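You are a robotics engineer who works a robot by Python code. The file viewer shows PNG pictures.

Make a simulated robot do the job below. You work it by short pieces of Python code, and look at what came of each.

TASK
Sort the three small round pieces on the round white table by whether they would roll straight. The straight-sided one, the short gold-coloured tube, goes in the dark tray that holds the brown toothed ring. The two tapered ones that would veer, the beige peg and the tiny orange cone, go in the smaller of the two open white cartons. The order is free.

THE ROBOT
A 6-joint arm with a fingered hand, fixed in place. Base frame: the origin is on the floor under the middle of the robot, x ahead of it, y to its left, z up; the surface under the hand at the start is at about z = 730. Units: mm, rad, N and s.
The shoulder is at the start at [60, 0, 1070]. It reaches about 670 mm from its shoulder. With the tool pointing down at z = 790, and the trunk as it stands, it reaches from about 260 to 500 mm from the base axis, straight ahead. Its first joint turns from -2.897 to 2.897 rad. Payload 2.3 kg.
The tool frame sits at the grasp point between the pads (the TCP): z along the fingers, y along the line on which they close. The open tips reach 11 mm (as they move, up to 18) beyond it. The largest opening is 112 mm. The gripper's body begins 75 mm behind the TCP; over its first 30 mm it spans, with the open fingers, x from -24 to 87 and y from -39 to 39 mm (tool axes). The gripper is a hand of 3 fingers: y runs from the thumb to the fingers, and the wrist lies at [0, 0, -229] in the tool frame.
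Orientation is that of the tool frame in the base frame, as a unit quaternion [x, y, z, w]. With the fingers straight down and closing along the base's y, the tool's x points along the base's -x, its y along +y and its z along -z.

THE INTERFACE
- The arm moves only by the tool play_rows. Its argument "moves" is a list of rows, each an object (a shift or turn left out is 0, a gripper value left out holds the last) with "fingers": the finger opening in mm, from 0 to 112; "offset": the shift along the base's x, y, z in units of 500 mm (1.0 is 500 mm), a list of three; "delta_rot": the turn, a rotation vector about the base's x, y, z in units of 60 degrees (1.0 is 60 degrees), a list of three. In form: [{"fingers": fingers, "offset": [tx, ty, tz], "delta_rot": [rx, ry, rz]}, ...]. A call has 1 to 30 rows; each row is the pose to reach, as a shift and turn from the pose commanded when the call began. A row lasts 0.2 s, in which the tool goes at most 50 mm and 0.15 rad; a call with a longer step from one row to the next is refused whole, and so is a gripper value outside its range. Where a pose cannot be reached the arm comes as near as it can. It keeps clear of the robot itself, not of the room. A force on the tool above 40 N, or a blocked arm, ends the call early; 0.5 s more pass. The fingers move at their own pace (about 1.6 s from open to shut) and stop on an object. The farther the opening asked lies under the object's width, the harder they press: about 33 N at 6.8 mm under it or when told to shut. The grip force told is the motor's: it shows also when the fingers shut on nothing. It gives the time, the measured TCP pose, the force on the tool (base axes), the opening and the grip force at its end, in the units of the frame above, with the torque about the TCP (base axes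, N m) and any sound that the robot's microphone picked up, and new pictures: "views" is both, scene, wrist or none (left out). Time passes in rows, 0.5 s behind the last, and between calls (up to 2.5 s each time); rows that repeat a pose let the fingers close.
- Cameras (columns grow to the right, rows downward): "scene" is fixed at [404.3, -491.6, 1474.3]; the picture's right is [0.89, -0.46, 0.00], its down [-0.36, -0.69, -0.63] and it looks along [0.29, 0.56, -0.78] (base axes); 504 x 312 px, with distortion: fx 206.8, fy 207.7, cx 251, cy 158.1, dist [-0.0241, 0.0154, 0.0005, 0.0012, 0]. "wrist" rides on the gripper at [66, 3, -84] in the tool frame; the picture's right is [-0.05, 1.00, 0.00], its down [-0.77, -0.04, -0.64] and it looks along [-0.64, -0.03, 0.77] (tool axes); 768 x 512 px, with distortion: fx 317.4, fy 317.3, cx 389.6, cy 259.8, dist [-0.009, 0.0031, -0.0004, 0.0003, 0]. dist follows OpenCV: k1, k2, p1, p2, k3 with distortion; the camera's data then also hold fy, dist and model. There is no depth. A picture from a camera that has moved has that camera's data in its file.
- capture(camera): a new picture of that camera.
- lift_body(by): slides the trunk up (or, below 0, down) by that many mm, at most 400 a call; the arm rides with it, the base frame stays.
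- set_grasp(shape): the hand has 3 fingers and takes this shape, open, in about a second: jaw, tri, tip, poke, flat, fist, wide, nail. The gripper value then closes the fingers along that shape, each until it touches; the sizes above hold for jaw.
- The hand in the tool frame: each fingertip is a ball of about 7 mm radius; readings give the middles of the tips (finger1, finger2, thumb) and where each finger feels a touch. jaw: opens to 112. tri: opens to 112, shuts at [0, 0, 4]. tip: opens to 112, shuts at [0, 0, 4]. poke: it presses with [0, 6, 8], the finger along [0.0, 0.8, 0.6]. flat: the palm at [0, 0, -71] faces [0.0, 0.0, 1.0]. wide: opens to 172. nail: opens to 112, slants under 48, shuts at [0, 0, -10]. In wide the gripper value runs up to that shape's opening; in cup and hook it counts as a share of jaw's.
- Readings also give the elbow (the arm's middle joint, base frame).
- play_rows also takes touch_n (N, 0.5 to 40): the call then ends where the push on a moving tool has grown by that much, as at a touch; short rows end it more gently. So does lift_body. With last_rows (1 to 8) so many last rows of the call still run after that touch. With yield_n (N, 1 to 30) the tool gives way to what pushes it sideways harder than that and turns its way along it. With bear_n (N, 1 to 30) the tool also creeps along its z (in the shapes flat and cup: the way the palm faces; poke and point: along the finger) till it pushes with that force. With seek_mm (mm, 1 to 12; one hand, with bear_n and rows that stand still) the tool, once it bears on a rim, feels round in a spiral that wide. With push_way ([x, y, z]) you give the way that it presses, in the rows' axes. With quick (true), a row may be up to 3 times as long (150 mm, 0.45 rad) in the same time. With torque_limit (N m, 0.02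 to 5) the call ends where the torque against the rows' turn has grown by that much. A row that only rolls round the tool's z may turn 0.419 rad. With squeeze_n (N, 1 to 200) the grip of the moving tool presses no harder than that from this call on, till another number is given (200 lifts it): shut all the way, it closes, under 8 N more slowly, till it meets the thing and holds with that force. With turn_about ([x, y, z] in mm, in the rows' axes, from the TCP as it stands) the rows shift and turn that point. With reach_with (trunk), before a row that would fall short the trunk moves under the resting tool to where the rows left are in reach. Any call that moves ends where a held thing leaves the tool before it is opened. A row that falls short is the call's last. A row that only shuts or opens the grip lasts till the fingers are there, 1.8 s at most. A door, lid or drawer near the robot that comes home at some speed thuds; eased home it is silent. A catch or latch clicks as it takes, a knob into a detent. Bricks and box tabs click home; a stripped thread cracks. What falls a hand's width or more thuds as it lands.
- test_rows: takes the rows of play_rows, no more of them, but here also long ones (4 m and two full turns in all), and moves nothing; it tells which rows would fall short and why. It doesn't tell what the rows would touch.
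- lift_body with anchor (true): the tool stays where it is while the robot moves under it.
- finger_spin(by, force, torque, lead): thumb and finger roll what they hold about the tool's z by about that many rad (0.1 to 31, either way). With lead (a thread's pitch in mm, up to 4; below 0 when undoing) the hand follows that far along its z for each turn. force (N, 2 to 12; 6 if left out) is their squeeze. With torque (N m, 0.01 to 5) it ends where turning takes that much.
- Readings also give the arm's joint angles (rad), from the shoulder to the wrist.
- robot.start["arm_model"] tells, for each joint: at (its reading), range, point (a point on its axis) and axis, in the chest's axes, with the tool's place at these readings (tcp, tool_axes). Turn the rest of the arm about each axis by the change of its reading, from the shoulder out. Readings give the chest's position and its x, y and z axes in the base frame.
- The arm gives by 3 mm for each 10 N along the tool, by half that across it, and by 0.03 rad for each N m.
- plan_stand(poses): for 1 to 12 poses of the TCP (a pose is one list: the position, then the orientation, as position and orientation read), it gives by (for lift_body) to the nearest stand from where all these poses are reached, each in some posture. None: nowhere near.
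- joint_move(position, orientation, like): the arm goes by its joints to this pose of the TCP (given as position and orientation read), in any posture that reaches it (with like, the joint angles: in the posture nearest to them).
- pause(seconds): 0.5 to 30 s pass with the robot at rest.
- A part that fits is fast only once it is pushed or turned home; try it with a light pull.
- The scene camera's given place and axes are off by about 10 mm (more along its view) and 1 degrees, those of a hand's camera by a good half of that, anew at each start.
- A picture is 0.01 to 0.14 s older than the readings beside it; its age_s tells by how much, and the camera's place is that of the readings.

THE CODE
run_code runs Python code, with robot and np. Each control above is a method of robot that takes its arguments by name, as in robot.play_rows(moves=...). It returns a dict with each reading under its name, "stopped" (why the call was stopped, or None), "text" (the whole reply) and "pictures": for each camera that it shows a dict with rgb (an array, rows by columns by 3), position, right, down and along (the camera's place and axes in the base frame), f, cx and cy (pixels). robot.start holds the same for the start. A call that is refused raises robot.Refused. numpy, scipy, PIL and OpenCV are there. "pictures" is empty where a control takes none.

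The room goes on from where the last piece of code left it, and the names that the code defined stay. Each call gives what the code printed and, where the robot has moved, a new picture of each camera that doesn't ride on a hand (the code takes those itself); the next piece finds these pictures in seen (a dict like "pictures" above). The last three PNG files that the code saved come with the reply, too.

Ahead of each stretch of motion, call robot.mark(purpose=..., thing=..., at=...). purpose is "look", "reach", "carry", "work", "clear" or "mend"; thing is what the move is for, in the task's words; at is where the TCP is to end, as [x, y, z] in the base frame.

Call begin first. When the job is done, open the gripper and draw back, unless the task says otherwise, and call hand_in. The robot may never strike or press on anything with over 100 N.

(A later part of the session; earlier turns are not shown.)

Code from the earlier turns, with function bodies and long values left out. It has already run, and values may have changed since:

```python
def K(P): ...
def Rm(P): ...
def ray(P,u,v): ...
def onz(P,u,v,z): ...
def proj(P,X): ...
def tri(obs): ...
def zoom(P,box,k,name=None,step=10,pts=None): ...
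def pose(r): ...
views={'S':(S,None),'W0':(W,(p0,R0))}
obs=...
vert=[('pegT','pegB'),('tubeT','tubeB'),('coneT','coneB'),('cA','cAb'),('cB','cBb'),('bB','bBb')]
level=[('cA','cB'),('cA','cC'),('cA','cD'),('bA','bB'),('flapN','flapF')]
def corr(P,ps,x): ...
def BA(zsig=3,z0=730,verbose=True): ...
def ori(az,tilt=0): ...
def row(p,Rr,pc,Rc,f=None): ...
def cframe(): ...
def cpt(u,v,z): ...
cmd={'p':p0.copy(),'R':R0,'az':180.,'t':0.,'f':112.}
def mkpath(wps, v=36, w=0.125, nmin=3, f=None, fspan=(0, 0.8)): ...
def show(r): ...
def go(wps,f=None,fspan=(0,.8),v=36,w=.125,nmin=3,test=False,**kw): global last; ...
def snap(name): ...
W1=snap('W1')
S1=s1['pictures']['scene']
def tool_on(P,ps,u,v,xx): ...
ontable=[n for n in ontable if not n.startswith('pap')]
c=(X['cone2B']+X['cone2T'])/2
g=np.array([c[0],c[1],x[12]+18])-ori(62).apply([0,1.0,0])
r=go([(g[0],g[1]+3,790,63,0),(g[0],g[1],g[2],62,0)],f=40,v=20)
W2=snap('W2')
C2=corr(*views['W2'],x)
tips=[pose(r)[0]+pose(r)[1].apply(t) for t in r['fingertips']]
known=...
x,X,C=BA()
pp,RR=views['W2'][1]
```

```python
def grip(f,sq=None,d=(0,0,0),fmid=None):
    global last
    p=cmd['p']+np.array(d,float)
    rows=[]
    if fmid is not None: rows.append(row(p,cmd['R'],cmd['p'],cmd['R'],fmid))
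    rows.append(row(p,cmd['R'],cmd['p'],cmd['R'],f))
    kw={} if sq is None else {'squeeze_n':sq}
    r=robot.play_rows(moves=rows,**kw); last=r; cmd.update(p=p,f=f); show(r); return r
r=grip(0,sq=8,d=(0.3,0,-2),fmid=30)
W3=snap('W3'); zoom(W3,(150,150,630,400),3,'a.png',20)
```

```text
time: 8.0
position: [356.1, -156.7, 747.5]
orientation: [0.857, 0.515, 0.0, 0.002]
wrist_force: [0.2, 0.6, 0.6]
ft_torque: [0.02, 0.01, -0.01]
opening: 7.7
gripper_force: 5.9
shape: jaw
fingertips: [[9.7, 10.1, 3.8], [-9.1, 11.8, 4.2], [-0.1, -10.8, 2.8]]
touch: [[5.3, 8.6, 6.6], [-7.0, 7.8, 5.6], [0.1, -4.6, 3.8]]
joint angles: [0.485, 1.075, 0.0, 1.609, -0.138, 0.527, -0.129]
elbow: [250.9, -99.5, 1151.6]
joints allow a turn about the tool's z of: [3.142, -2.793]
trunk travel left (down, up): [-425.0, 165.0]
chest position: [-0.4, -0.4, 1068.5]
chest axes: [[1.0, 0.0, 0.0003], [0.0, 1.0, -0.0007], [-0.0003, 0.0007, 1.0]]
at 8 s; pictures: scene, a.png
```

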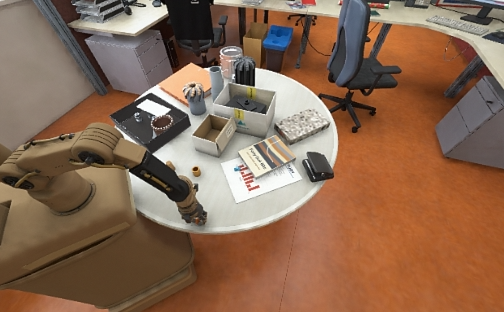

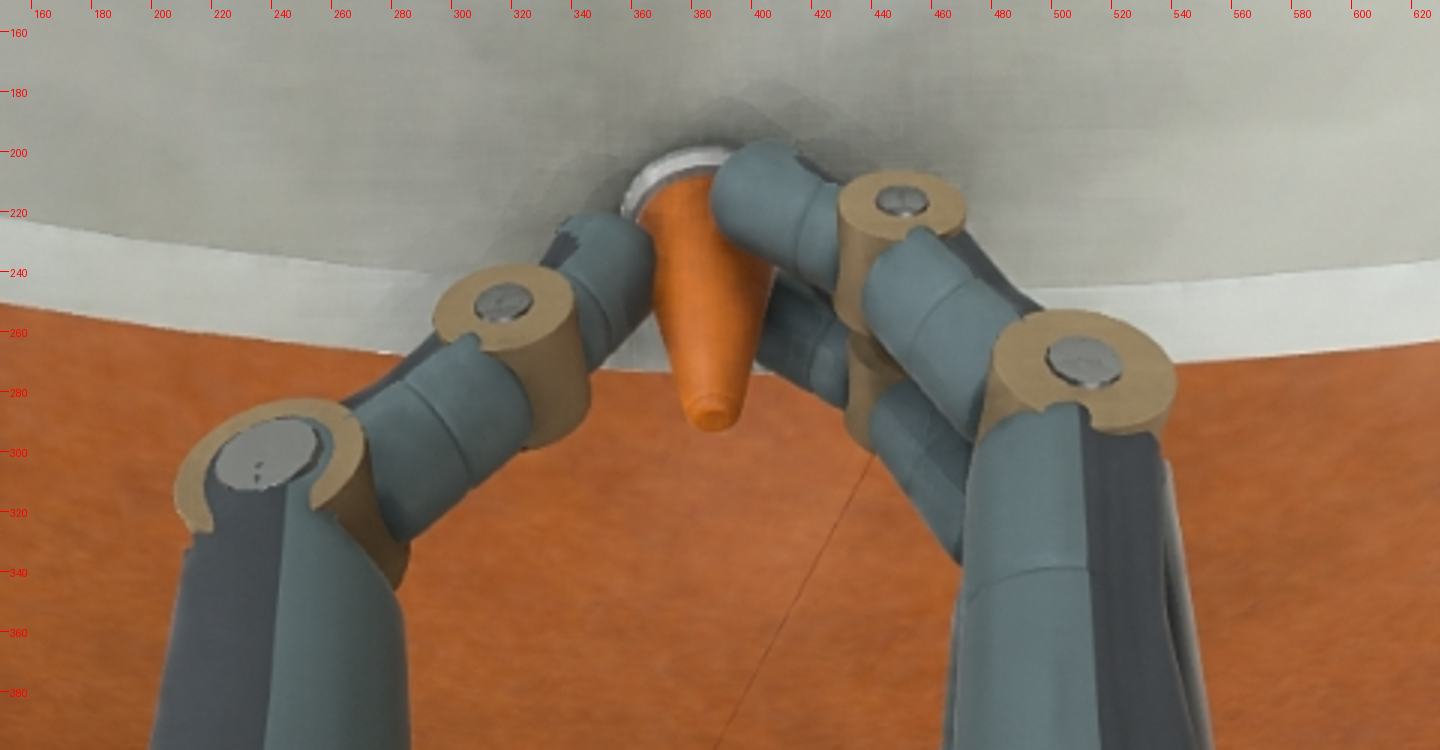

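```python
C3=corr(*views['W3'],x)
for n,uv,xx in [('f1 pip out',(541,277),20),('th pip out',(207,313),10),('f1 base',(553,400),19),('th base',(200,400),9)]:
    print(n,tool_on(C3,views['W3'][1],*uv,xx).round(1))
cA,eu,ev,L,Wd=cframe(); print(cA,L,Wd,np.degrees(np.arctan2(eu[1],eu[0])))
h=cpt(58,58,880)
robot.mark(purpose='carry',thing='tiny orange cone',at=cpt(90,58,753).round().tolist())
r=go([(358,-150,785,61,0),(425,25,878,49,8),(h[0],h[1],h[2],40,21)],v=32)
W4=snap('W4'); C4=corr(*views['W4'],x)
zoom(W4,(0,0,768,512),2,'a.png',50,pts=proj(C4,[X[n] for n in('cA','cB','cC','cD','flapN','flapF','pegT','tubeT')]))
```

```text
f1 pip out [ 20.   41.4 -39.3]
th pip out [ 10.  -43.2 -39.2]
f1 base [ 19.   33.3 -68.3]
th base [  9.  -34.9 -62.3]
[457.34038644 181.40733341 828.84076133] 154.6954061603153 119.24454359324733 40.877253943490715
time: 11.9
position: [539.4, 175.5, 880.8]
orientation: [0.924, 0.338, 0.17, -0.062]
wrist_force: [0.9, -0.6, 0.3]
ft_torque: [-0.03, -0.02, -0.03]
opening: 6.3
gripper_force: 8.1
shape: jaw
fingertips: [[9.6, 7.9, 4.0], [-9.1, 11.8, 4.2], [-0.2, -9.8, 3.0]]
touch: [[5.6, 6.7, 5.7], [-7.2, 8.7, 6.5], [-0.4, -4.4, 4.7]]
joint angles: [-0.283, 1.19, 0.0, 0.674, -0.124, 1.114, 0.77]
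elbow: [274.0, 63.1, 1125.4]
joints allow a turn about the tool's z of: [2.094, -3.665]
trunk travel left (down, up): [-425.0, 165.0]
chest position: [-0.7, 3.0, 1069.4]
chest axes: [[1.0, 0.0, 0.0], [0.0, 1.0, -0.0017], [0.0, 0.0017, 1.0]]
at 12 s; pictures: scene, a.png
```

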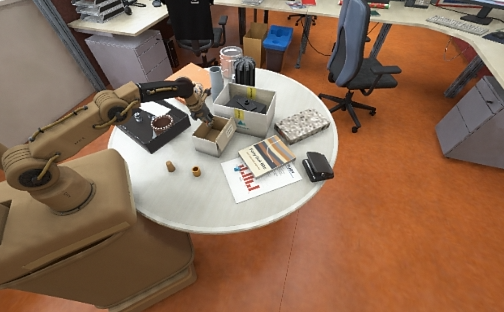

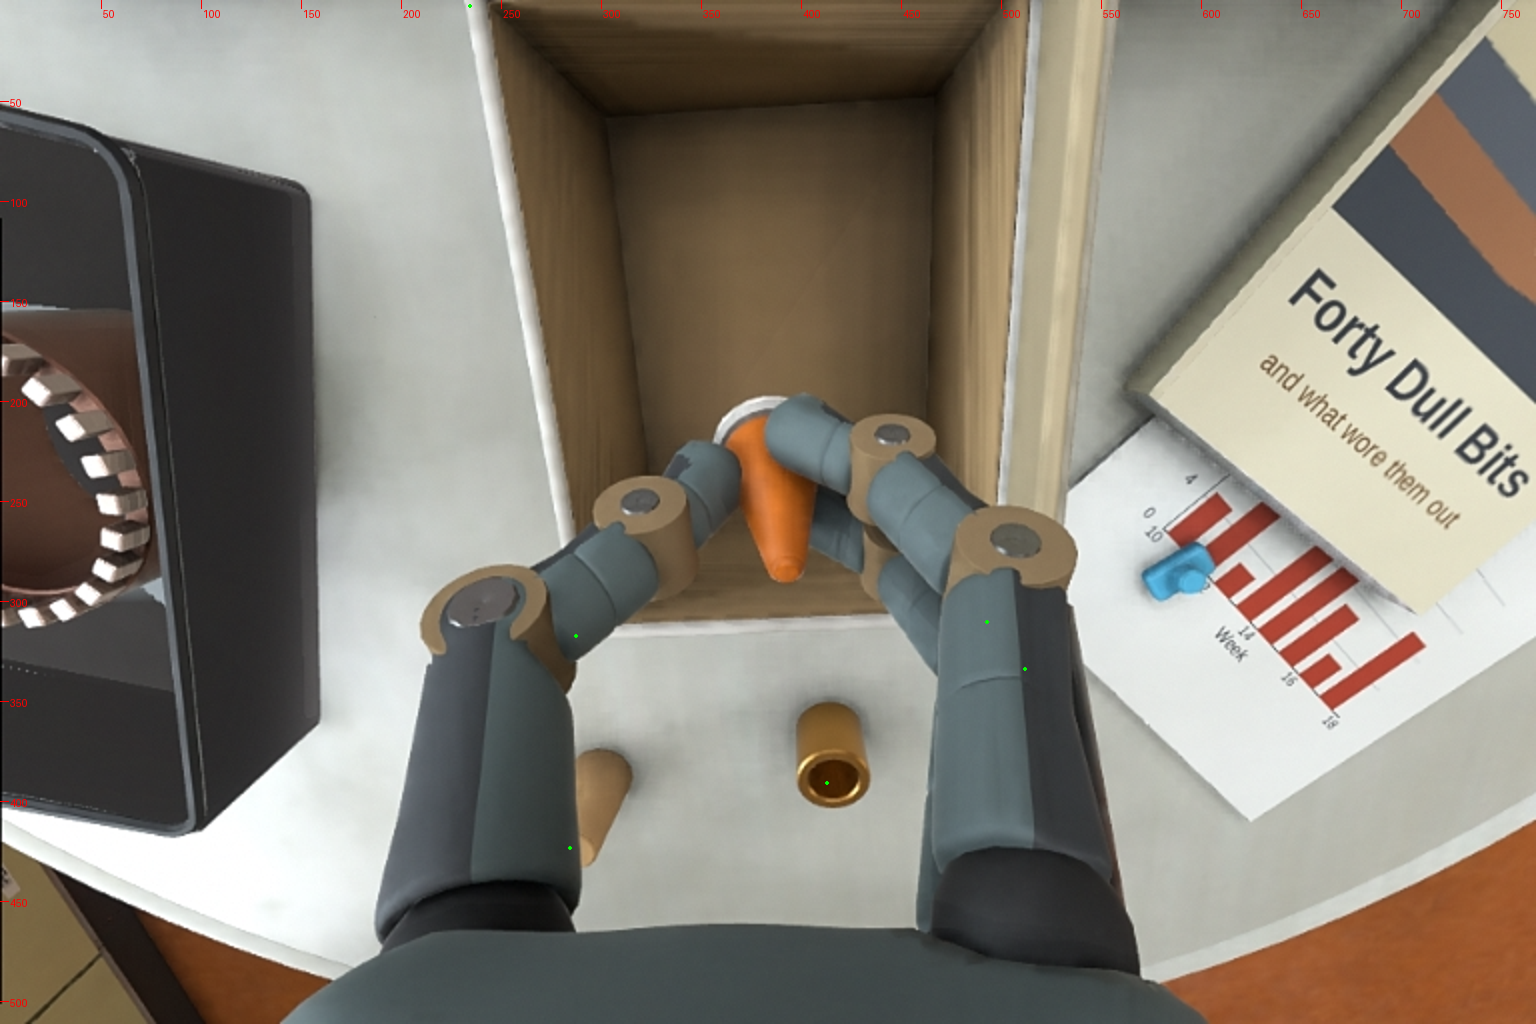

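```python
obs['tubeT']['W4']=(416.3,388.5); obs['pap2']['W4']=(625,409.5)
x,X,C=BA(verbose=False); print(x[:13].round(3)); C4=C['W4']
cA,eu,ev,L,Wd=cframe(); print(cA,L,Wd,np.degrees(np.arctan2(eu[1],eu[0])))
def uv_(p): p=np.atleast_2d(p); return np.c_[(p-cA)@eu,(p-cA)@ev,p[:,2]]
for n,uv,z in [('left in',(243,10),829),('left in',(285,250),829),('left out',(279,250),829),('right in',(514,10),829),('right in',(499,240),829),('near in',(320,312),829),('near in',(440,307.5),829),('near out',(380,316),829),
  ('floor far l',(303,58),734),('floor far r',(467,47),734),('floor l',(322,220),734),('floor r',(463,200),734),('flap in',(540,10),850),('flap in',(522,240),850)]:
    print(n,uv_(onz(C4,*uv,z)).round(1))
def handpts(f):
    o=f/2+7; k=41+0.27*max(f-7,0); pts=[]
    for a in np.linspace(0,1,8):
        for xs in (-20,20): pts+= [[xs*(.85+.15*a),(o+7)*(1-a)+k*a,4-44*a],[xs,k*(1-a)+39*a,-40-35*a]]
        for xs in (-10,10): pts+= [[xs,-(o+8)*(1-a)-(k+2)*a,4-44*a],[xs,-(k+2)*(1-a)-39*a,-40-35*a]]
    for z in np.arange(-75,-120,-5):
        for xs in(-24,24):
            for y in(-39,0,39): pts.append([xs,y,z])
    for z in np.arange(-120,-230,-5):
        for an in np.arange(0,6.28,.5): pts.append([38*np.cos(an),38*np.sin(an),z])
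    for xs in(45,66,87):
        for y in(-39,0,39): pts.append([xs,y,-75])
    return np.array(pts)
def clear(P,f):
    H=handpts(f); out=[]
    for q in P:
        U=uv_(q[:3]+ori(q[3],q[4]).apply(H)); hz=np.maximum(U[:,2]-829,0); hz2=np.maximum(U[:,2]-851,0)
        out.append([np.hypot(np.maximum(U[:,0]-4,0),hz).min(),np.hypot(np.maximum(L-4-U[:,0],0),hz).min(),np.hypot(np.maximum(U[:,1]-4,0),hz).min(),np.hypot(np.maximum(Wd-4-U[:,1],0),hz2).min()])
    return np.array(out).min(0).round(1)
for u,t in[(90,32),(92,33),(95,34)]:
    wps=[(*cpt(u-12,59.5,815),40,t-5),(*cpt(u,59.5,756),40,t)]
    rows,P=mkpath(wps,v=20); print(u,t,'near,far,left,right',clear(P,8),clear(P[-1:],30),np.linalg.norm(P[-1,:3]+ori(40,t).apply([0,0,-229])-[61,0,1069]).round(),robot.test_rows(moves=rows)['text'].split('\n')[0])
zoom(W4,(300,170,480,310),7,'a.png',10)
```

```text
[-3.75200e+00 -7.07300e+00 -1.71000e+00 -1.60000e-02  8.00000e-03
 -1.00000e-03  5.64500e+00  4.71100e+00 -9.09300e+00  3.00000e-03
 -1.50000e-02 -1.00000e-03  7.30278e+02]
[458.33508426 180.08585557 828.54884502] 154.48017461708181 119.22564569931171 40.57836601571628
left in [[150.5   1.9 829. ]]
left in [[ 41.9   3.  829. ]]
left out [[ 4.20e+01 -3.00e-01  8.29e+02]]
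right in [[144.2 117.7 829. ]]
right in [[ 42.6 118.  829. ]]
near in [[  3.3  17.4 829. ]]
near in [[  3.6  87.  829. ]]
near out [[-6.00e-01  5.22e+01  8.29e+02]]
floor far l [[154.3   2.2 734. ]]
floor far r [[154.9 117.6 734. ]]
floor l [[ 37.5   1.9 734. ]]
floor r [[ 48.8 117.8 734. ]]
flap in [[137.  120.4 850. ]]
flap in [[ 48.5 121.8 850. ]]
90 32 near,far,left,right [ 8.8 44.1 11.9 14.2] [ 8.8 44.2  6.   8.6] 444.0 every row is in reach
92 33 near,far,left,right [ 7.2 42.2 11.9 14.2] [ 7.2 42.3  6.   8.6] 443.0 every row is in reach
95 34 near,far,left,right [ 5.4 39.3 11.9 14.2] [ 5.4 39.4  6.   8.6] 443.0 every row is in reach
at 12 s; pictures: scene, a.png
```

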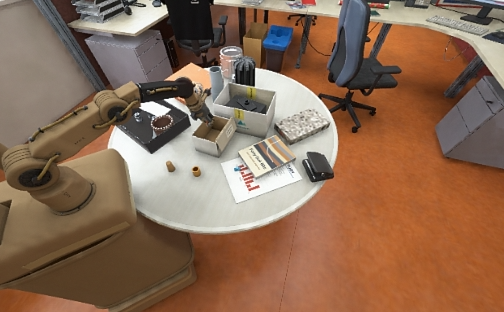

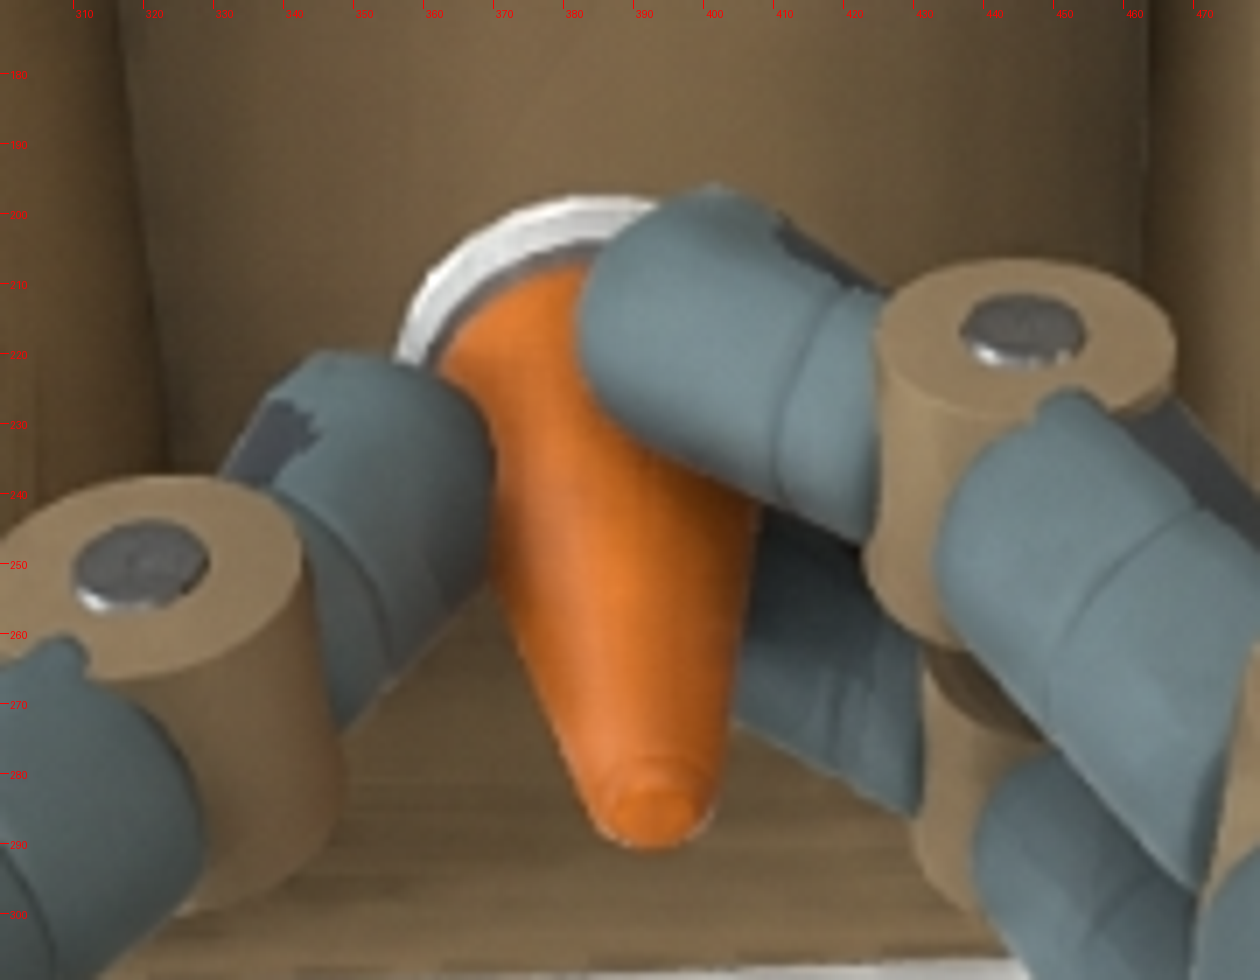

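```python
wps=[(*cpt(77,60.3,820),40,27.5),(*cpt(88,60.3,764),40,32)]
rows,P=mkpath(wps,v=22); print(clear(P,8))
r=go(wps,v=22)
if r is not None and r['stopped'] is None:
    r=go([(*cpt(88,60.3,752),40,32)],v=5,touch_n=2)
W5=snap('W5'); zoom(W5,(0,0,768,512),2,'a.png',50)
```

```text
[12.5 46.1 12.7 13.3]
time: 14.2
position: [566.1, 191.8, 765.3]
orientation: [0.903, 0.33, 0.259, -0.093]
wrist_force: [0.2, 0.0, 0.2]
ft_torque: [-0.01, 0.0, 0.01]
opening: 6.5
gripper_force: 7.9
shape: jaw
fingertips: [[9.5, 8.6, 3.6], [-9.5, 11.7, 4.4], [-0.2, -9.8, 3.0]]
touch: [[4.6, 5.8, 3.9], [-6.8, 7.8, 5.4], [-0.6, -4.3, 4.4]]
joint angles: [-0.265, 1.6, 0.0, 0.464, 0.223, 0.695, 0.677]
elbow: [281.6, 58.0, 1032.1]
joints allow a turn about the tool's z of: [2.269, -3.665]
trunk travel left (down, up): [-425.0, 165.0]
chest position: [-0.6, 2.9, 1069.4]
chest axes: [[1.0, 0.0, -0.0001], [0.0, 1.0, -0.0016], [0.0001, 0.0016, 1.0]]
time: 15.7
position: [565.1, 191.4, 758.1]
orientation: [0.903, 0.33, 0.259, -0.092]
wrist_force: [-0.1, 0.3, 2.2]
ft_torque: [0.01, 0.03, 0.0]
opening: 6.6
gripper_force: 8.0
shape: jaw
fingertips: [[9.5, 8.6, 3.6], [-9.5, 11.7, 4.4], [-0.2, -9.8, 3.0]]
touch: [[6.8, 5.8, 4.6], [-8.0, 8.8, 5.5], [-0.9, -5.6, 5.3]]
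joint angles: [-0.265, 1.67, 0.0, 0.356, 0.19, 0.738, 0.691]
elbow: [277.6, 60.6, 1018.8]
joints allow a turn about the tool's z of: [2.269, -3.665]
trunk travel left (down, up): [-425.0, 165.0]
chest position: [-0.9, 2.8, 1069.4]
chest axes: [[1.0, 0.0, 0.0002], [0.0, 1.0, -0.0015], [-0.0002, 0.0015, 1.0]]
stopped in row 5: the force on the tool changed by as much as was asked; the commanded pose now lies on the row's line, as far along as the tool got
at 16 s; pictures: scene, a.png
```

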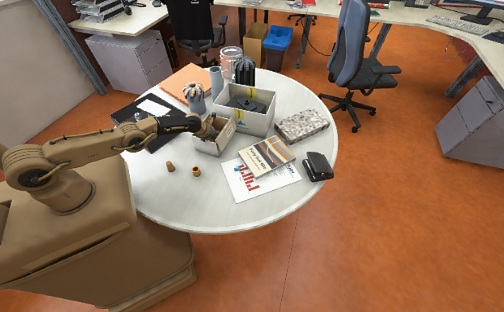

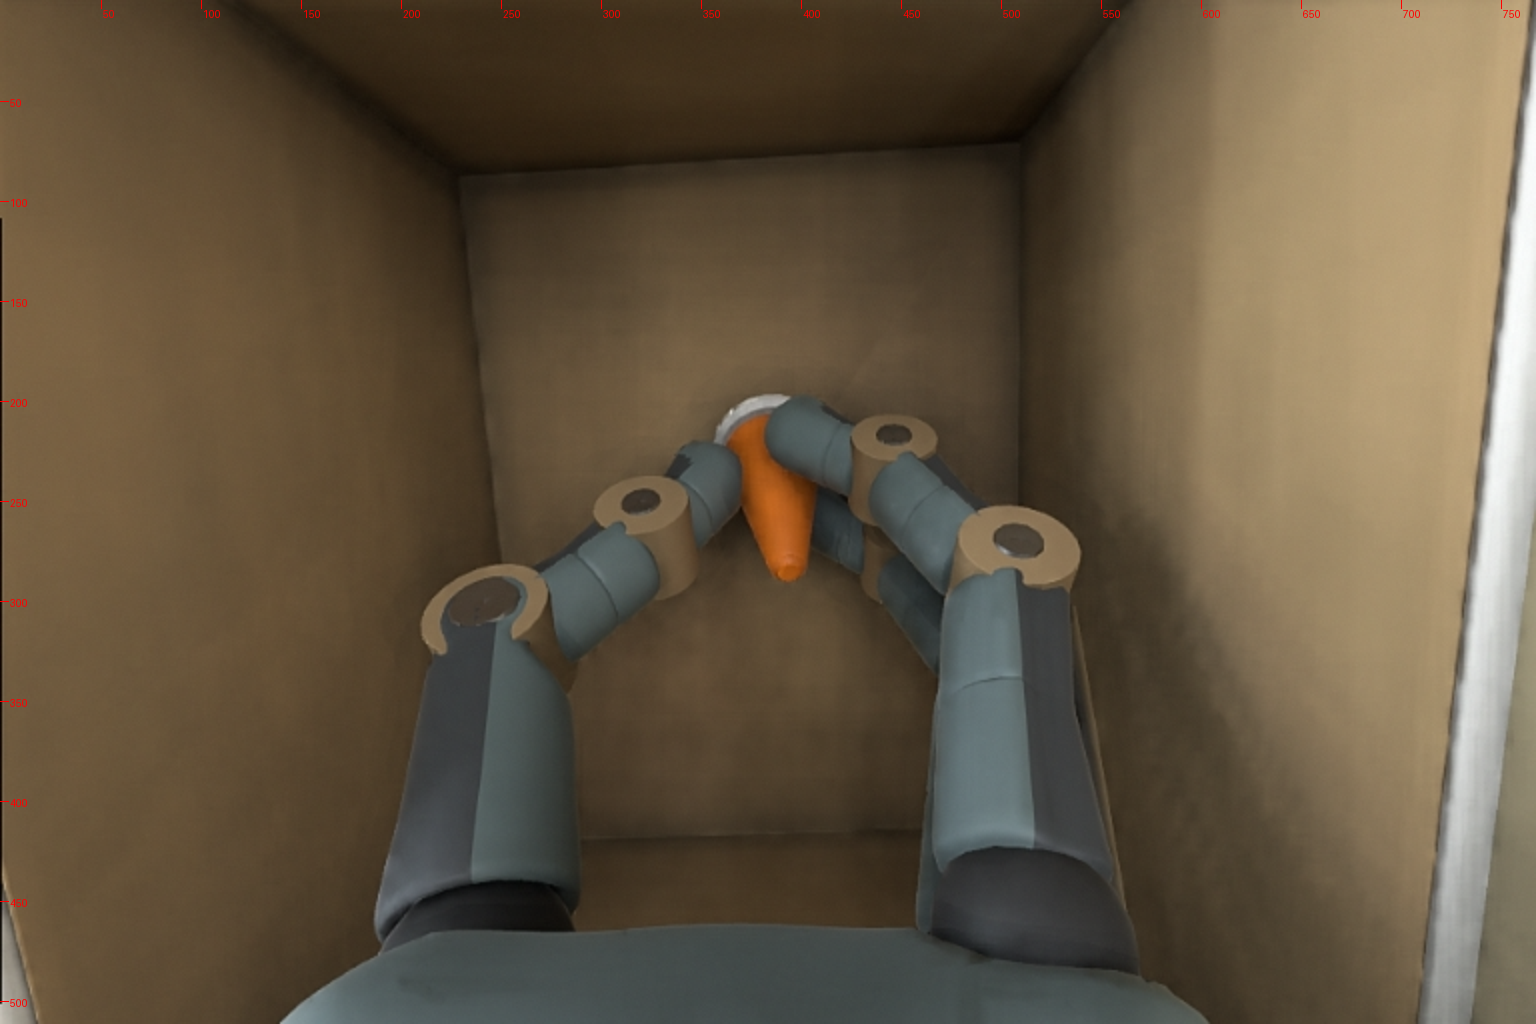

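```python
cmd.update(p=cpt(88,60.3,757.5),R=ori(40,32),az=40.,t=32.,f=7.)
robot.mark(purpose='clear',thing='tiny orange cone',at=cpt(55,60,872).round().tolist())
r=grip(29)
W6=snap('W6'); zoom(W6,(200,100,580,400),3,'a.png',20)
pg=(X['pegB']+X['pegT'])/2
wps=[(*cpt(77,60.3,820),40,27.5),(*cpt(45,60,872),40,19),(*cpt(-30,45,875),40,10),(pg[0]+3,pg[1]+2,825,40,0)]
rows,P=mkpath(wps,v=32,f=48,fspan=(.5,.9)); print(clear(P[:6],29)); print(np.c_[uv_(P[:,:3]),P[:,3:]].round())
print(robot.test_rows(moves=rows)['text'])
```

```text
time: 17.1
position: [565.7, 190.3, 757.4]
orientation: [0.903, 0.33, 0.259, -0.093]
wrist_force: [0.0, 0.8, -0.4]
mean force: [-0.04, -0.13, 0.79]
ft_torque: [-0.04, 0.01, -0.01]
opening: 29.1
gripper_force: 0.0
shape: jaw
fingertips: [[10.0, 21.9, 4.2], [-9.7, 22.0, 5.5], [0.5, -21.9, 4.0]]
joint angles: [-0.265, 1.67, 0.0, 0.356, 0.19, 0.738, 0.689]
elbow: [277.5, 60.1, 1018.3]
joints allow a turn about the tool's z of: [2.269, -3.665]
trunk travel left (down, up): [-425.0, 165.0]
chest position: [-0.7, 2.9, 1069.4]
chest axes: [[1.0, 0.0, 0.0], [0.0, 1.0, -0.0016], [0.0, 0.0016, 1.0]]
[12.5 46.3  7.1  8. ]
[[  88.   60.  764.   40.   32.]
 [  86.   60.  781.   40.   31.]
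 [  80.   60.  811.   40.   28.]
 [  70.   60.  839.   40.   25.]
 [  55.   60.  865.   40.   21.]
 [  28.   59.  873.   40.   16.]
 [  -2.   56.  875.   40.   13.]
 [ -30.   45.  875.   40.   10.]
 [ -53.   26.  872.   40.    7.]
 [ -75.    7.  863.   40.    5.]
 [ -96.  -10.  851.   40.    3.]
 [-116.  -28.  837.   40.    1.]
 [-128.  -38.  828.   40.    0.]
 [-132.  -41.  825.   40.   -0.]]
every row is in reach
fingertips at the last pose, as now bent (base frame): [[354.0, 114.0, 821.0], [339.0, 101.0, 820.0], [318.0, 141.0, 821.0]]
at 17 s; pictures: scene, a.png
```

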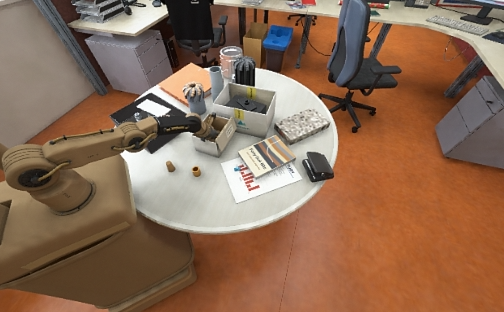

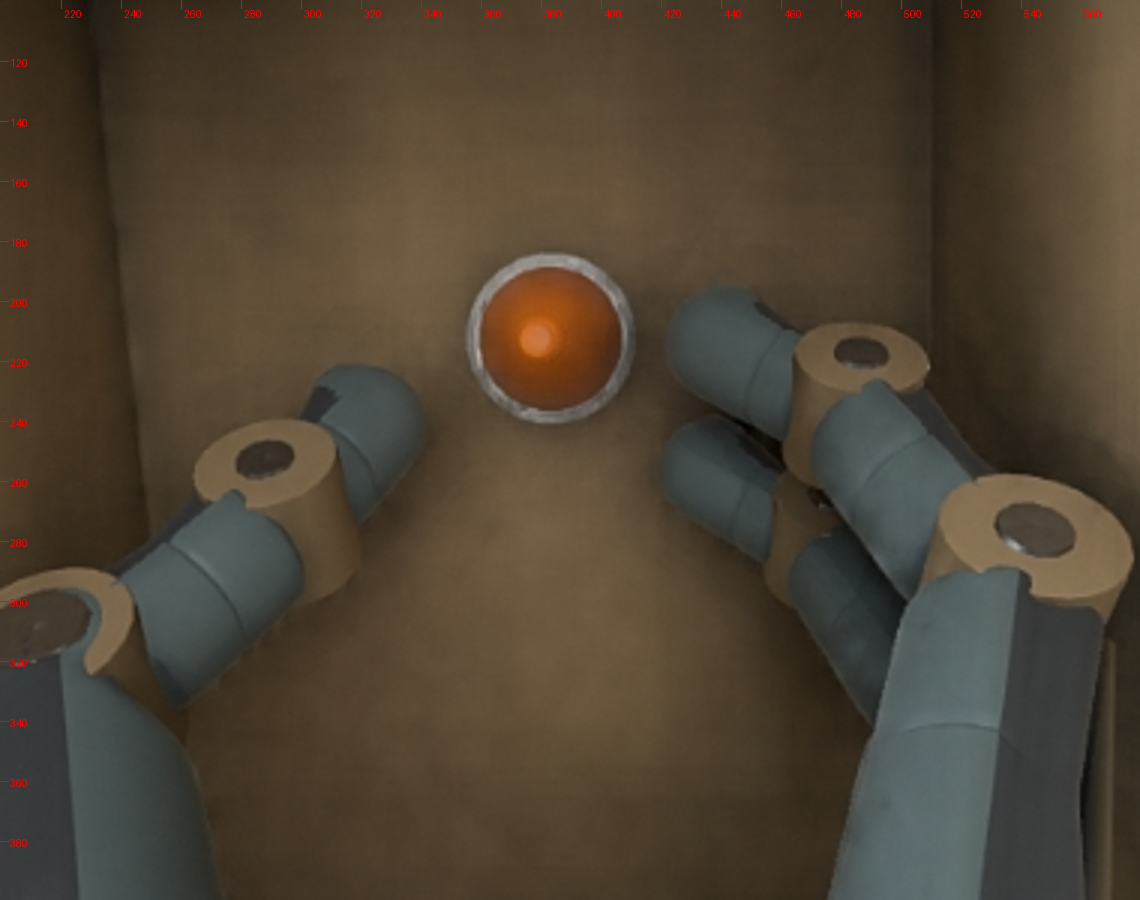

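```python
print('cone in carton',uv_(onz(corr(*views['W6'],x),383,212,737)).round(1))
r=go([(*cpt(77,60.3,820),40,27.5),(*cpt(52,60,868),40,22)],v=32)
W7=snap('W7')
robot.mark(purpose='reach',thing='beige peg',at=[round(pg[0]),round(pg[1]),763])
hv=np.array([pg[0],pg[1],763])+ori(40,18).apply([0,0,-25])+[0,0,30]
r=go([(*cpt(-30,42,870),40,20),(*hv,40,18)],v=32,f=48,fspan=(.2,.8))
W8=snap('W8'); C8=corr(*views['W8'],x)
zoom(W7,(0,0,768,512),2,'a.png',50)
zoom(W8,(250,90,530,330),5,'b.png',10,pts=proj(C8,[X['pegT'],X['pegB']]))
```

```text
cone in carton [[101.1  62.2 737. ]]
time: 19.0
position: [537.1, 169.7, 868.1]
orientation: [0.923, 0.335, 0.179, -0.063]
wrist_force: [1.0, -0.7, -0.3]
ft_torque: [-0.01, 0.03, 0.03]
opening: 28.9
gripper_force: 0.2
shape: jaw
fingertips: [[10.0, 21.9, 4.2], [-9.7, 22.0, 5.5], [0.5, -21.9, 4.0]]
joint angles: [-0.265, 1.15, 0.0, 0.827, -0.042, 0.962, 0.766]
elbow: [274.6, 56.2, 1135.8]
joints allow a turn about the tool's z of: [2.094, -3.665]
trunk travel left (down, up): [-425.0, 165.0]
chest position: [-0.7, 2.9, 1069.4]
chest axes: [[1.0, 0.0, 0.0], [0.0, 1.0, -0.0016], [0.0, 0.0016, 1.0]]
time: 21.5
position: [323.5, 117.5, 818.0]
orientation: [0.928, 0.339, 0.148, -0.051]
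wrist_force: [0.4, 0.0, -0.6]
ft_torque: [-0.01, 0.01, -0.02]
opening: 47.3
gripper_force: 0.1
shape: jaw
fingertips: [[9.7, 29.9, 3.6], [-9.6, 30.1, 4.7], [-0.3, -31.5, 3.4]]
joint angles: [-0.328, 0.621, 0.0, 2.363, 2.431, 0.204, -1.326]
elbow: [206.7, 52.3, 1238.0]
joints allow a turn about the tool's z of: [4.363, -1.745]
trunk travel left (down, up): [-425.0, 165.0]
chest position: [-1.2, 2.9, 1069.4]
chest axes: [[1.0, 0.0, 0.0005], [0.0, 1.0, -0.0015], [-0.0005, 0.0015, 1.0]]
at 22 s; pictures: scene, a.png, b.png
```

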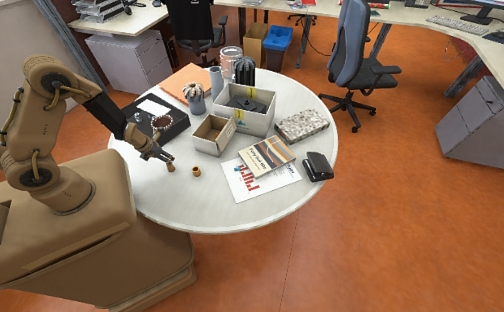

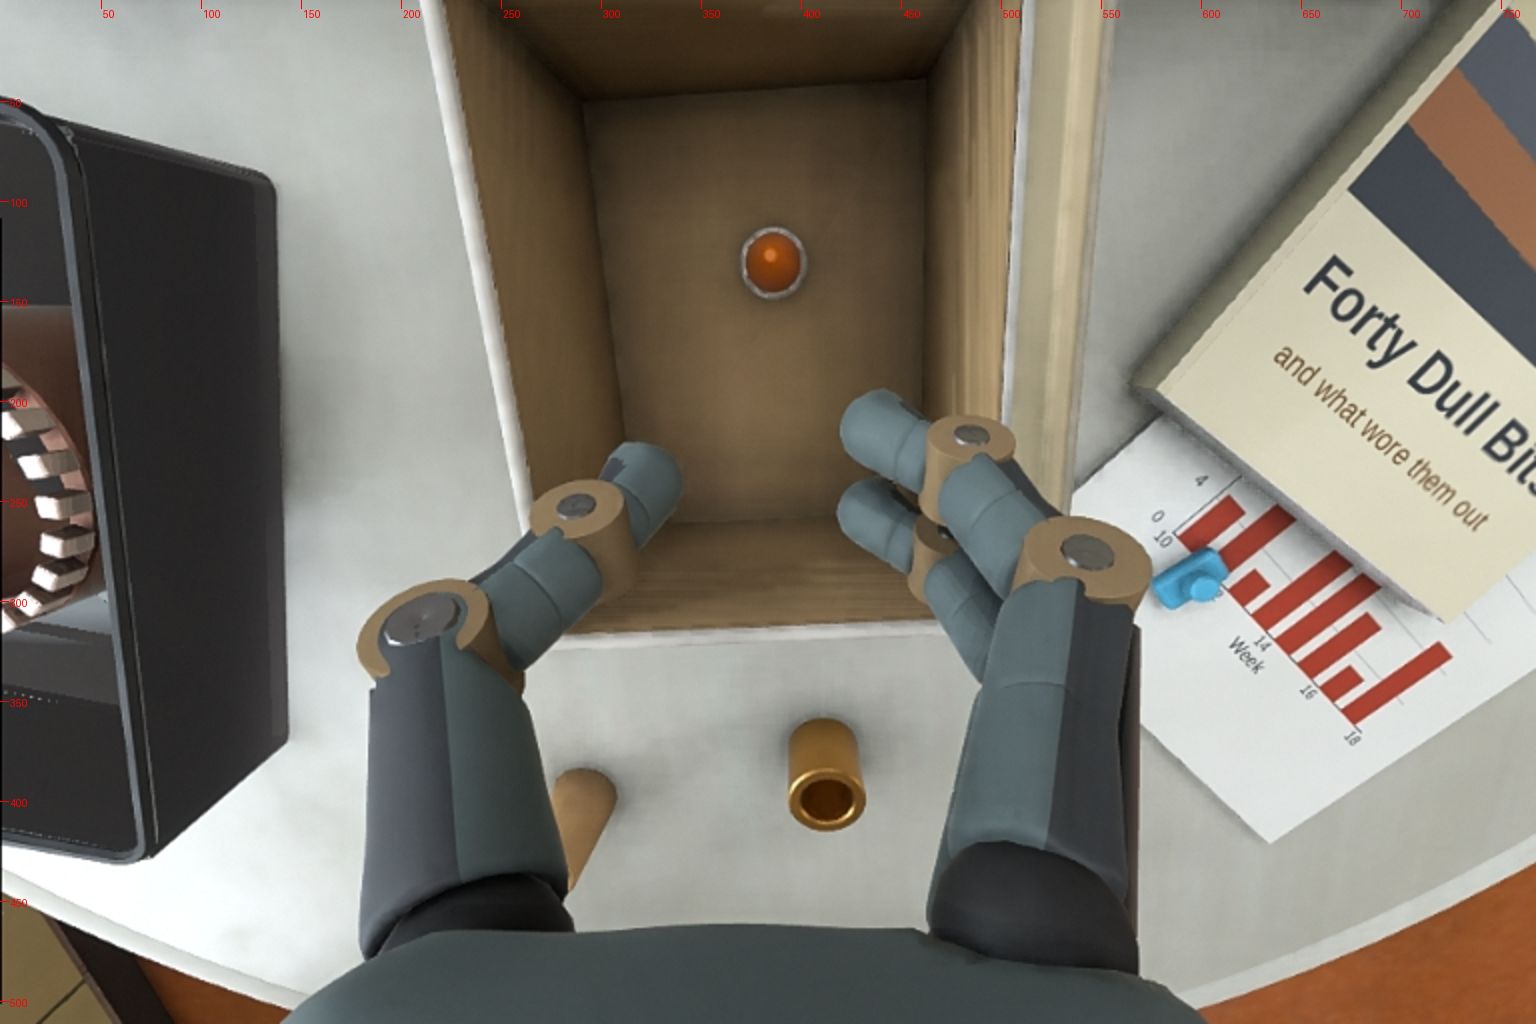

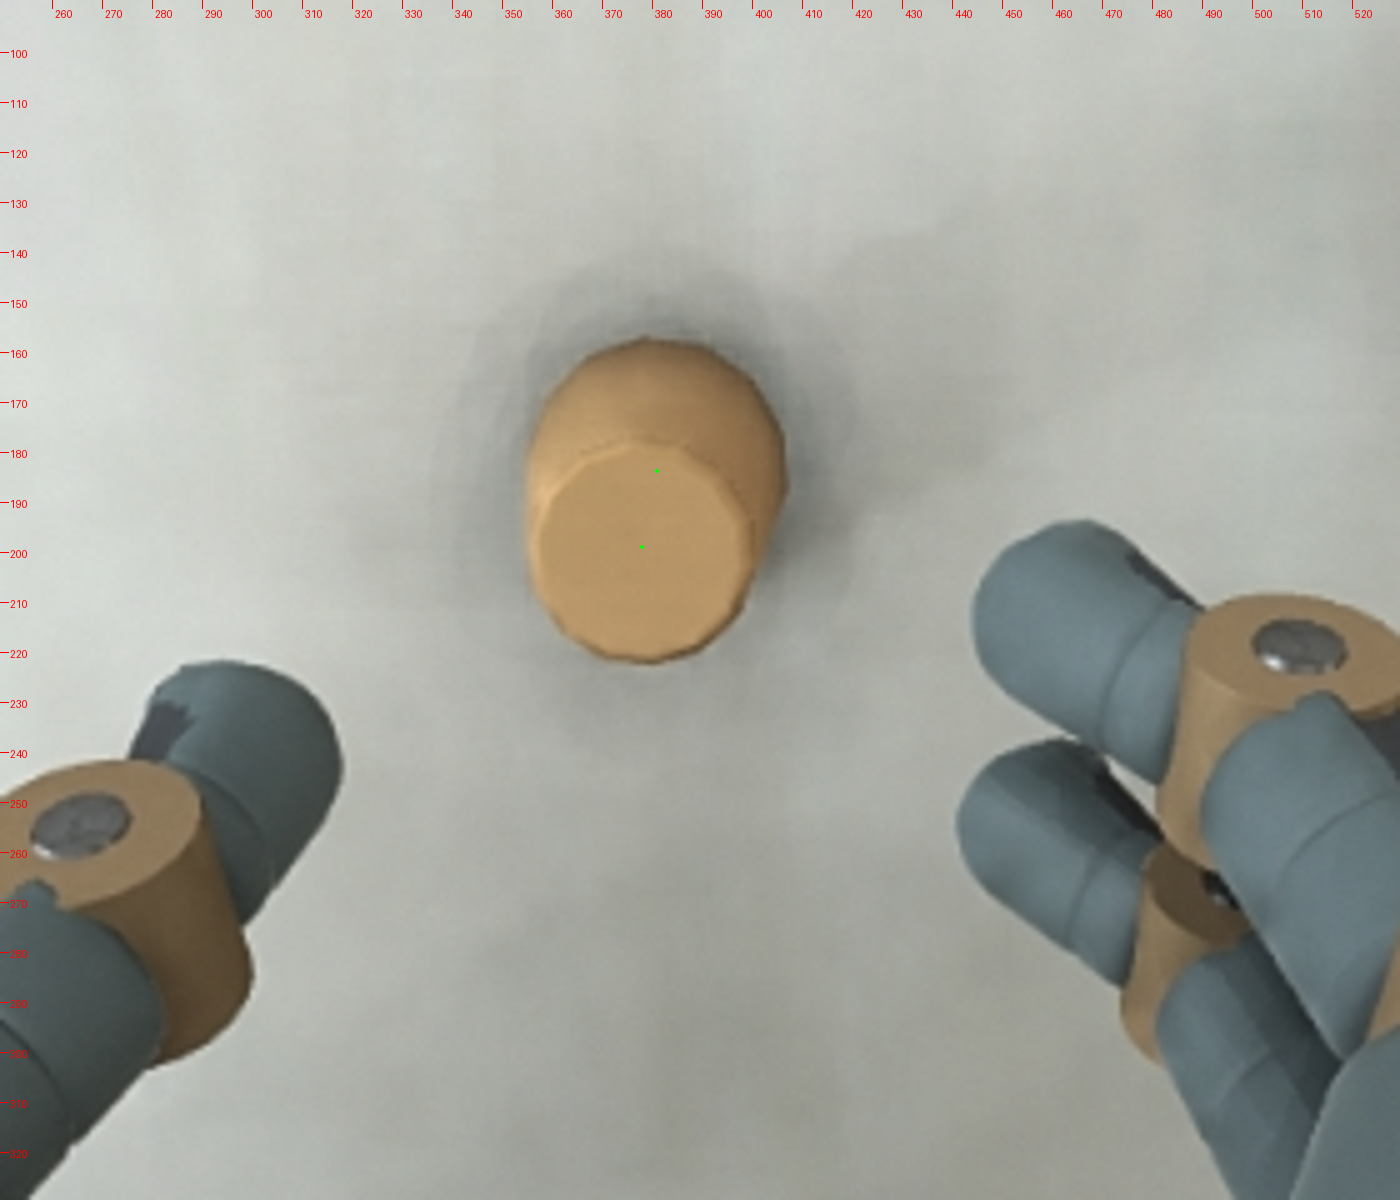

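```python
obs['pegT']['W8']=(378.3,200); obs['pegB']['W8']=(381,183.5); obs['tubeT']['W7']=(413.2,399)
x,X,C=BA(verbose=False); print(x[:13].round(3),X['pegT'].round(1),X['pegB'].round(1),X['tubeT'].round(1))
print('base dia',np.linalg.norm(onz(C['W8'],355,184,731)-onz(C['W8'],407,184,731)),'top',np.linalg.norm(onz(C['W8'],356,200,777)-onz(C['W8'],400.5,200,777)))
pg=(X['pegB']+X['pegT'])/2
g=np.array([pg[0],pg[1],757.5])-ori(40,18).apply([0,0.5,4])
print(g)
r=go([(*(g+[-1,-1,25]),40,18),(*g,40,18)],v=18,f=44)
if r is not None:
    W9=snap('W9'); C9=corr(*views['W9'],x); pp,RR=pose(r)
    print('peg in tool',RR.inv().apply(np.array([pg[0],pg[1],757.5])-pp).round(1))
    zoom(W9,(250,130,530,330),5,'a.png',10,pts=proj(C9,[X['pegT'],X['pegB']]))
```

```text
[-3.61200e+00 -7.10700e+00 -1.73100e+00 -1.60000e-02  8.00000e-03
 -1.00000e-03  5.63200e+00  4.68500e+00 -9.08200e+00  3.00000e-03
 -1.50000e-02 -1.00000e-03  7.30262e+02] [328.2 123.  777.5] [328.2 123.4 730.3] [421.1  49.8 763. ]
base dia 31.742570463822076 top 21.21028798432709
[326.89940831 122.79846596 761.30422607]
time: 23.2
position: [328.6, 121.1, 760.5]
orientation: [0.927, 0.34, 0.148, -0.051]
wrist_force: [0.6, -0.9, 0.2]
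ft_torque: [0.04, 0.01, -0.01]
opening: 44.2
gripper_force: 0.1
shape: jaw
fingertips: [[9.6, 28.6, 5.0], [-10.0, 29.3, 5.2], [1.0, -30.1, 4.1]]
joint angles: [-0.34, 0.894, 0.0, 2.25, 2.705, 0.368, -1.681]
elbow: [244.7, 67.2, 1191.0]
joints allow a turn about the tool's z of: [4.712, -1.222]
trunk travel left (down, up): [-425.0, 165.0]
chest position: [-1.2, 2.8, 1069.4]
chest axes: [[1.0, 0.0, 0.0004], [0.0, 1.0, -0.0015], [-0.0004, 0.0015, 1.0]]
peg in tool [ 0.1 -1.9  3.2]
at 23 s; pictures: scene, a.png
```

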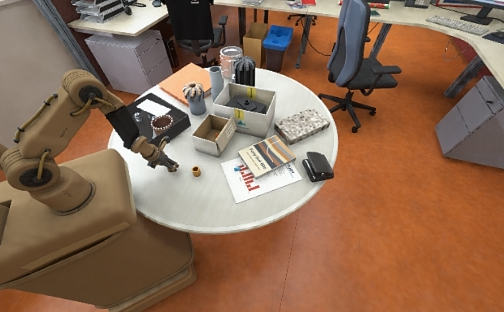

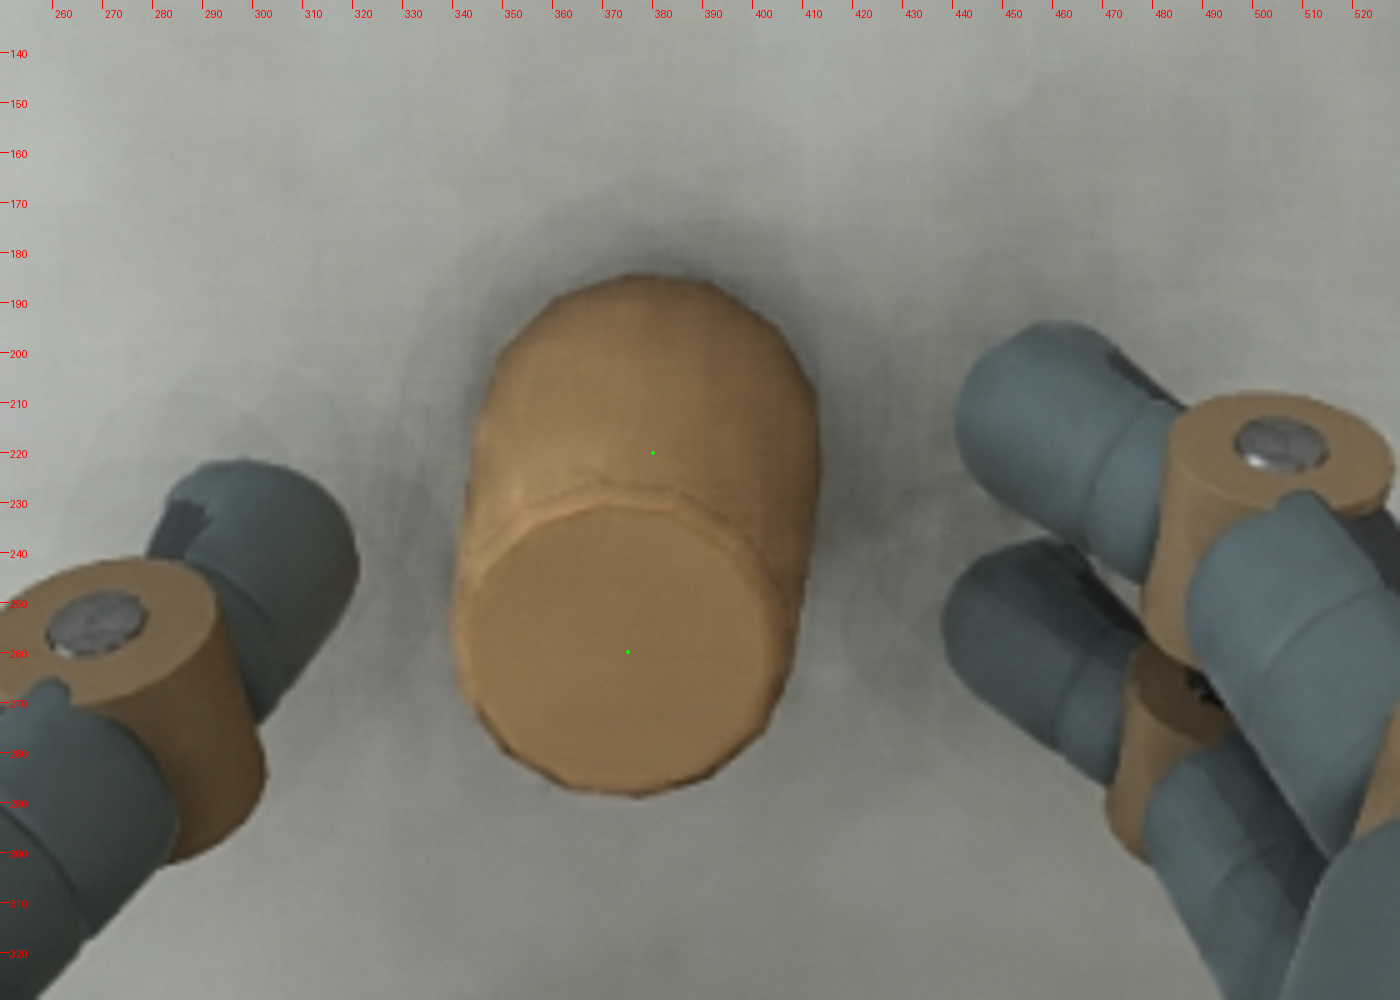

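```python
r=grip(0,sq=8,d=(-1.2,1.4,0),fmid=36)
W10=snap('W10'); zoom(W10,(150,150,630,400),3,'a.png',20)
for u,t in[(60,22),(62,23),(64,24)]:
    P=np.array([(*cpt(u,60.3,765),40,t)]); print(u,t,clear(P,22),clear(P,36),np.linalg.norm(P[-1,:3]+ori(40,t).apply([0,0,-229])-[61,0,1069]).round())
wps=[(*(cmd['p']+[2,0,40]),40,18),(*cpt(-45,42,880),40,18),(*cpt(48,60,884),40,20)]
rows,P=mkpath(wps,v=30); print(np.c_[uv_(P[:,:3]),P[:,3:]].round()); print(robot.test_rows(moves=rows)['text'])
```

```text
time: 24.8
position: [326.2, 123.5, 761.8]
orientation: [0.927, 0.34, 0.148, -0.051]
wrist_force: [-0.9, 1.2, -0.5]
ft_torque: [-0.02, 0.02, -0.04]
opening: 20.8
gripper_force: 7.9
shape: jaw
fingertips: [[10.4, 16.8, 3.7], [-9.9, 17.0, 5.4], [-0.5, -16.8, 2.5]]
touch: [[6.2, 11.7, 3.7], [-7.0, 12.9, 6.3], [-0.3, -12.1, 4.2]]
joint angles: [-0.349, 0.892, 0.0, 2.253, 2.716, 0.368, -1.682]
elbow: [245.3, 68.4, 1188.0]
joints allow a turn about the tool's z of: [4.712, -1.222]
trunk travel left (down, up): [-425.0, 165.0]
chest position: [-1.2, 2.9, 1069.4]
chest axes: [[1.0, 0.0, 0.0004], [0.0, 1.0, -0.0016], [-0.0004, 0.0016, 1.0]]
60 22 [ 3.6 53.5  9.   9.8] [ 3.6 53.5  5.2  6.1] 442.0
62 23 [ 4.3 54.   9.   9.8] [ 4.3 54.   5.2  6.1] 441.0
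64 24 [ 5.  54.5  9.   9.9] [ 5.  54.5  5.2  6.1] 440.0
[[-137.  -44.  767.   40.   18.]
 [-137.  -43.  783.   40.   18.]
 [-134.  -41.  810.   40.   18.]
 [-122.  -30.  832.   40.   18.]
 [-106.  -14.  849.   40.   18.]
 [ -89.    2.  862.   40.   18.]
 [ -70.   19.  872.   40.   18.]
 [ -51.   37.  879.   40.   18.]
 [ -28.   52.  882.   40.   18.]
 [  -1.   58.  883.   40.   19.]
 [  26.   59.  884.   40.   19.]
 [  43.   60.  884.   40.   20.]
 [  48.   60.  884.   40.   20.]]
every row is in reach
fingertips at the last pose, as now bent (base frame): [[554.0, 159.0, 884.0], [540.0, 147.0, 876.0], [525.0, 178.0, 881.0]]
at 25 s; pictures: scene, a.png
```

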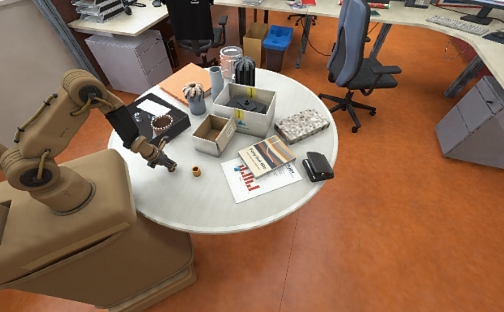

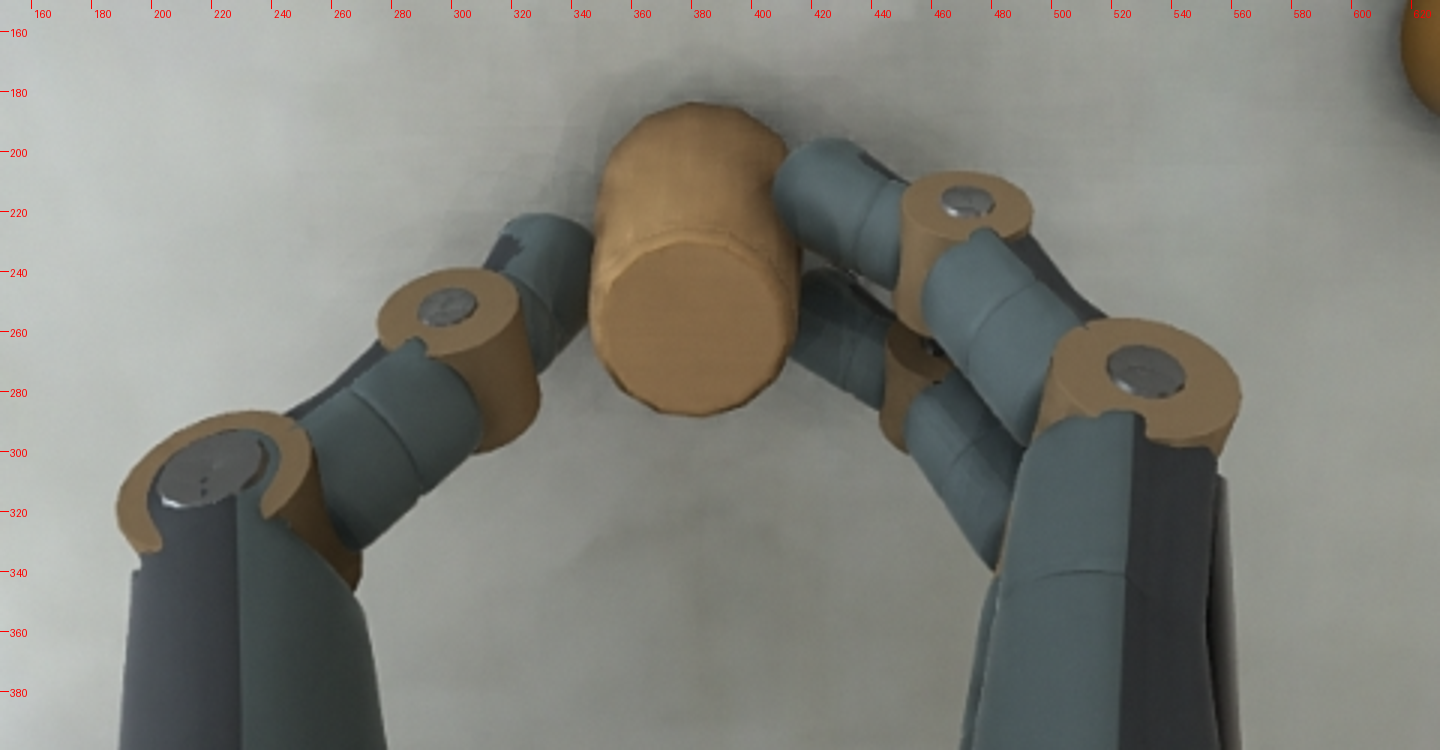

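```python
robot.mark(purpose='carry',thing='beige peg',at=cpt(63.5,60.3,768).round().tolist())
r=go([(*(cmd['p']+[2,0,40]),40,18),(*cpt(-45,42,880),40,18),(*cpt(50,60,880),40,20)],v=30)
W11=snap('W11'); C11=corr(*views['W11'],x)
zoom(W11,(0,0,768,512),2,'a.png',50,pts=proj(C11,[cpt(u,v,829) for u in(3,40,80,120) for v in (2.5,117.8)]+[cpt(3.4,v,829) for v in(40,60,80)]+[cpt(101,62,737)]))
print(uv_(pose(r)[0]))
```

```text
time: 28.2
position: [535.4, 164.3, 878.5]
orientation: [0.926, 0.336, 0.162, -0.057]
wrist_force: [-0.1, 0.0, -1.2]
ft_torque: [0.0, 0.0, 0.02]
opening: 20.3
gripper_force: 7.7
shape: jaw
fingertips: [[10.4, 16.8, 3.7], [-10.2, 15.7, 3.9], [-0.5, -16.8, 2.5]]
touch: [[7.8, 12.5, 4.1], [-6.9, 12.1, 4.3], [-0.8, -12.0, 3.9]]
joint angles: [-0.269, 1.161, 0.0, 0.737, -0.122, 1.093, 0.768]
elbow: [275.8, 59.0, 1136.3]
joints allow a turn about the tool's z of: [2.094, -3.665]
trunk travel left (down, up): [-425.0, 165.0]
chest position: [-0.7, 2.9, 1069.8]
chest axes: [[1.0, 0.0, -0.0001], [0.0, 1.0, -0.0016], [0.0001, 0.0016, 1.0]]
[[ 48.26361027  62.11938827 878.5       ]]
at 28 s; pictures: scene, a.png
```

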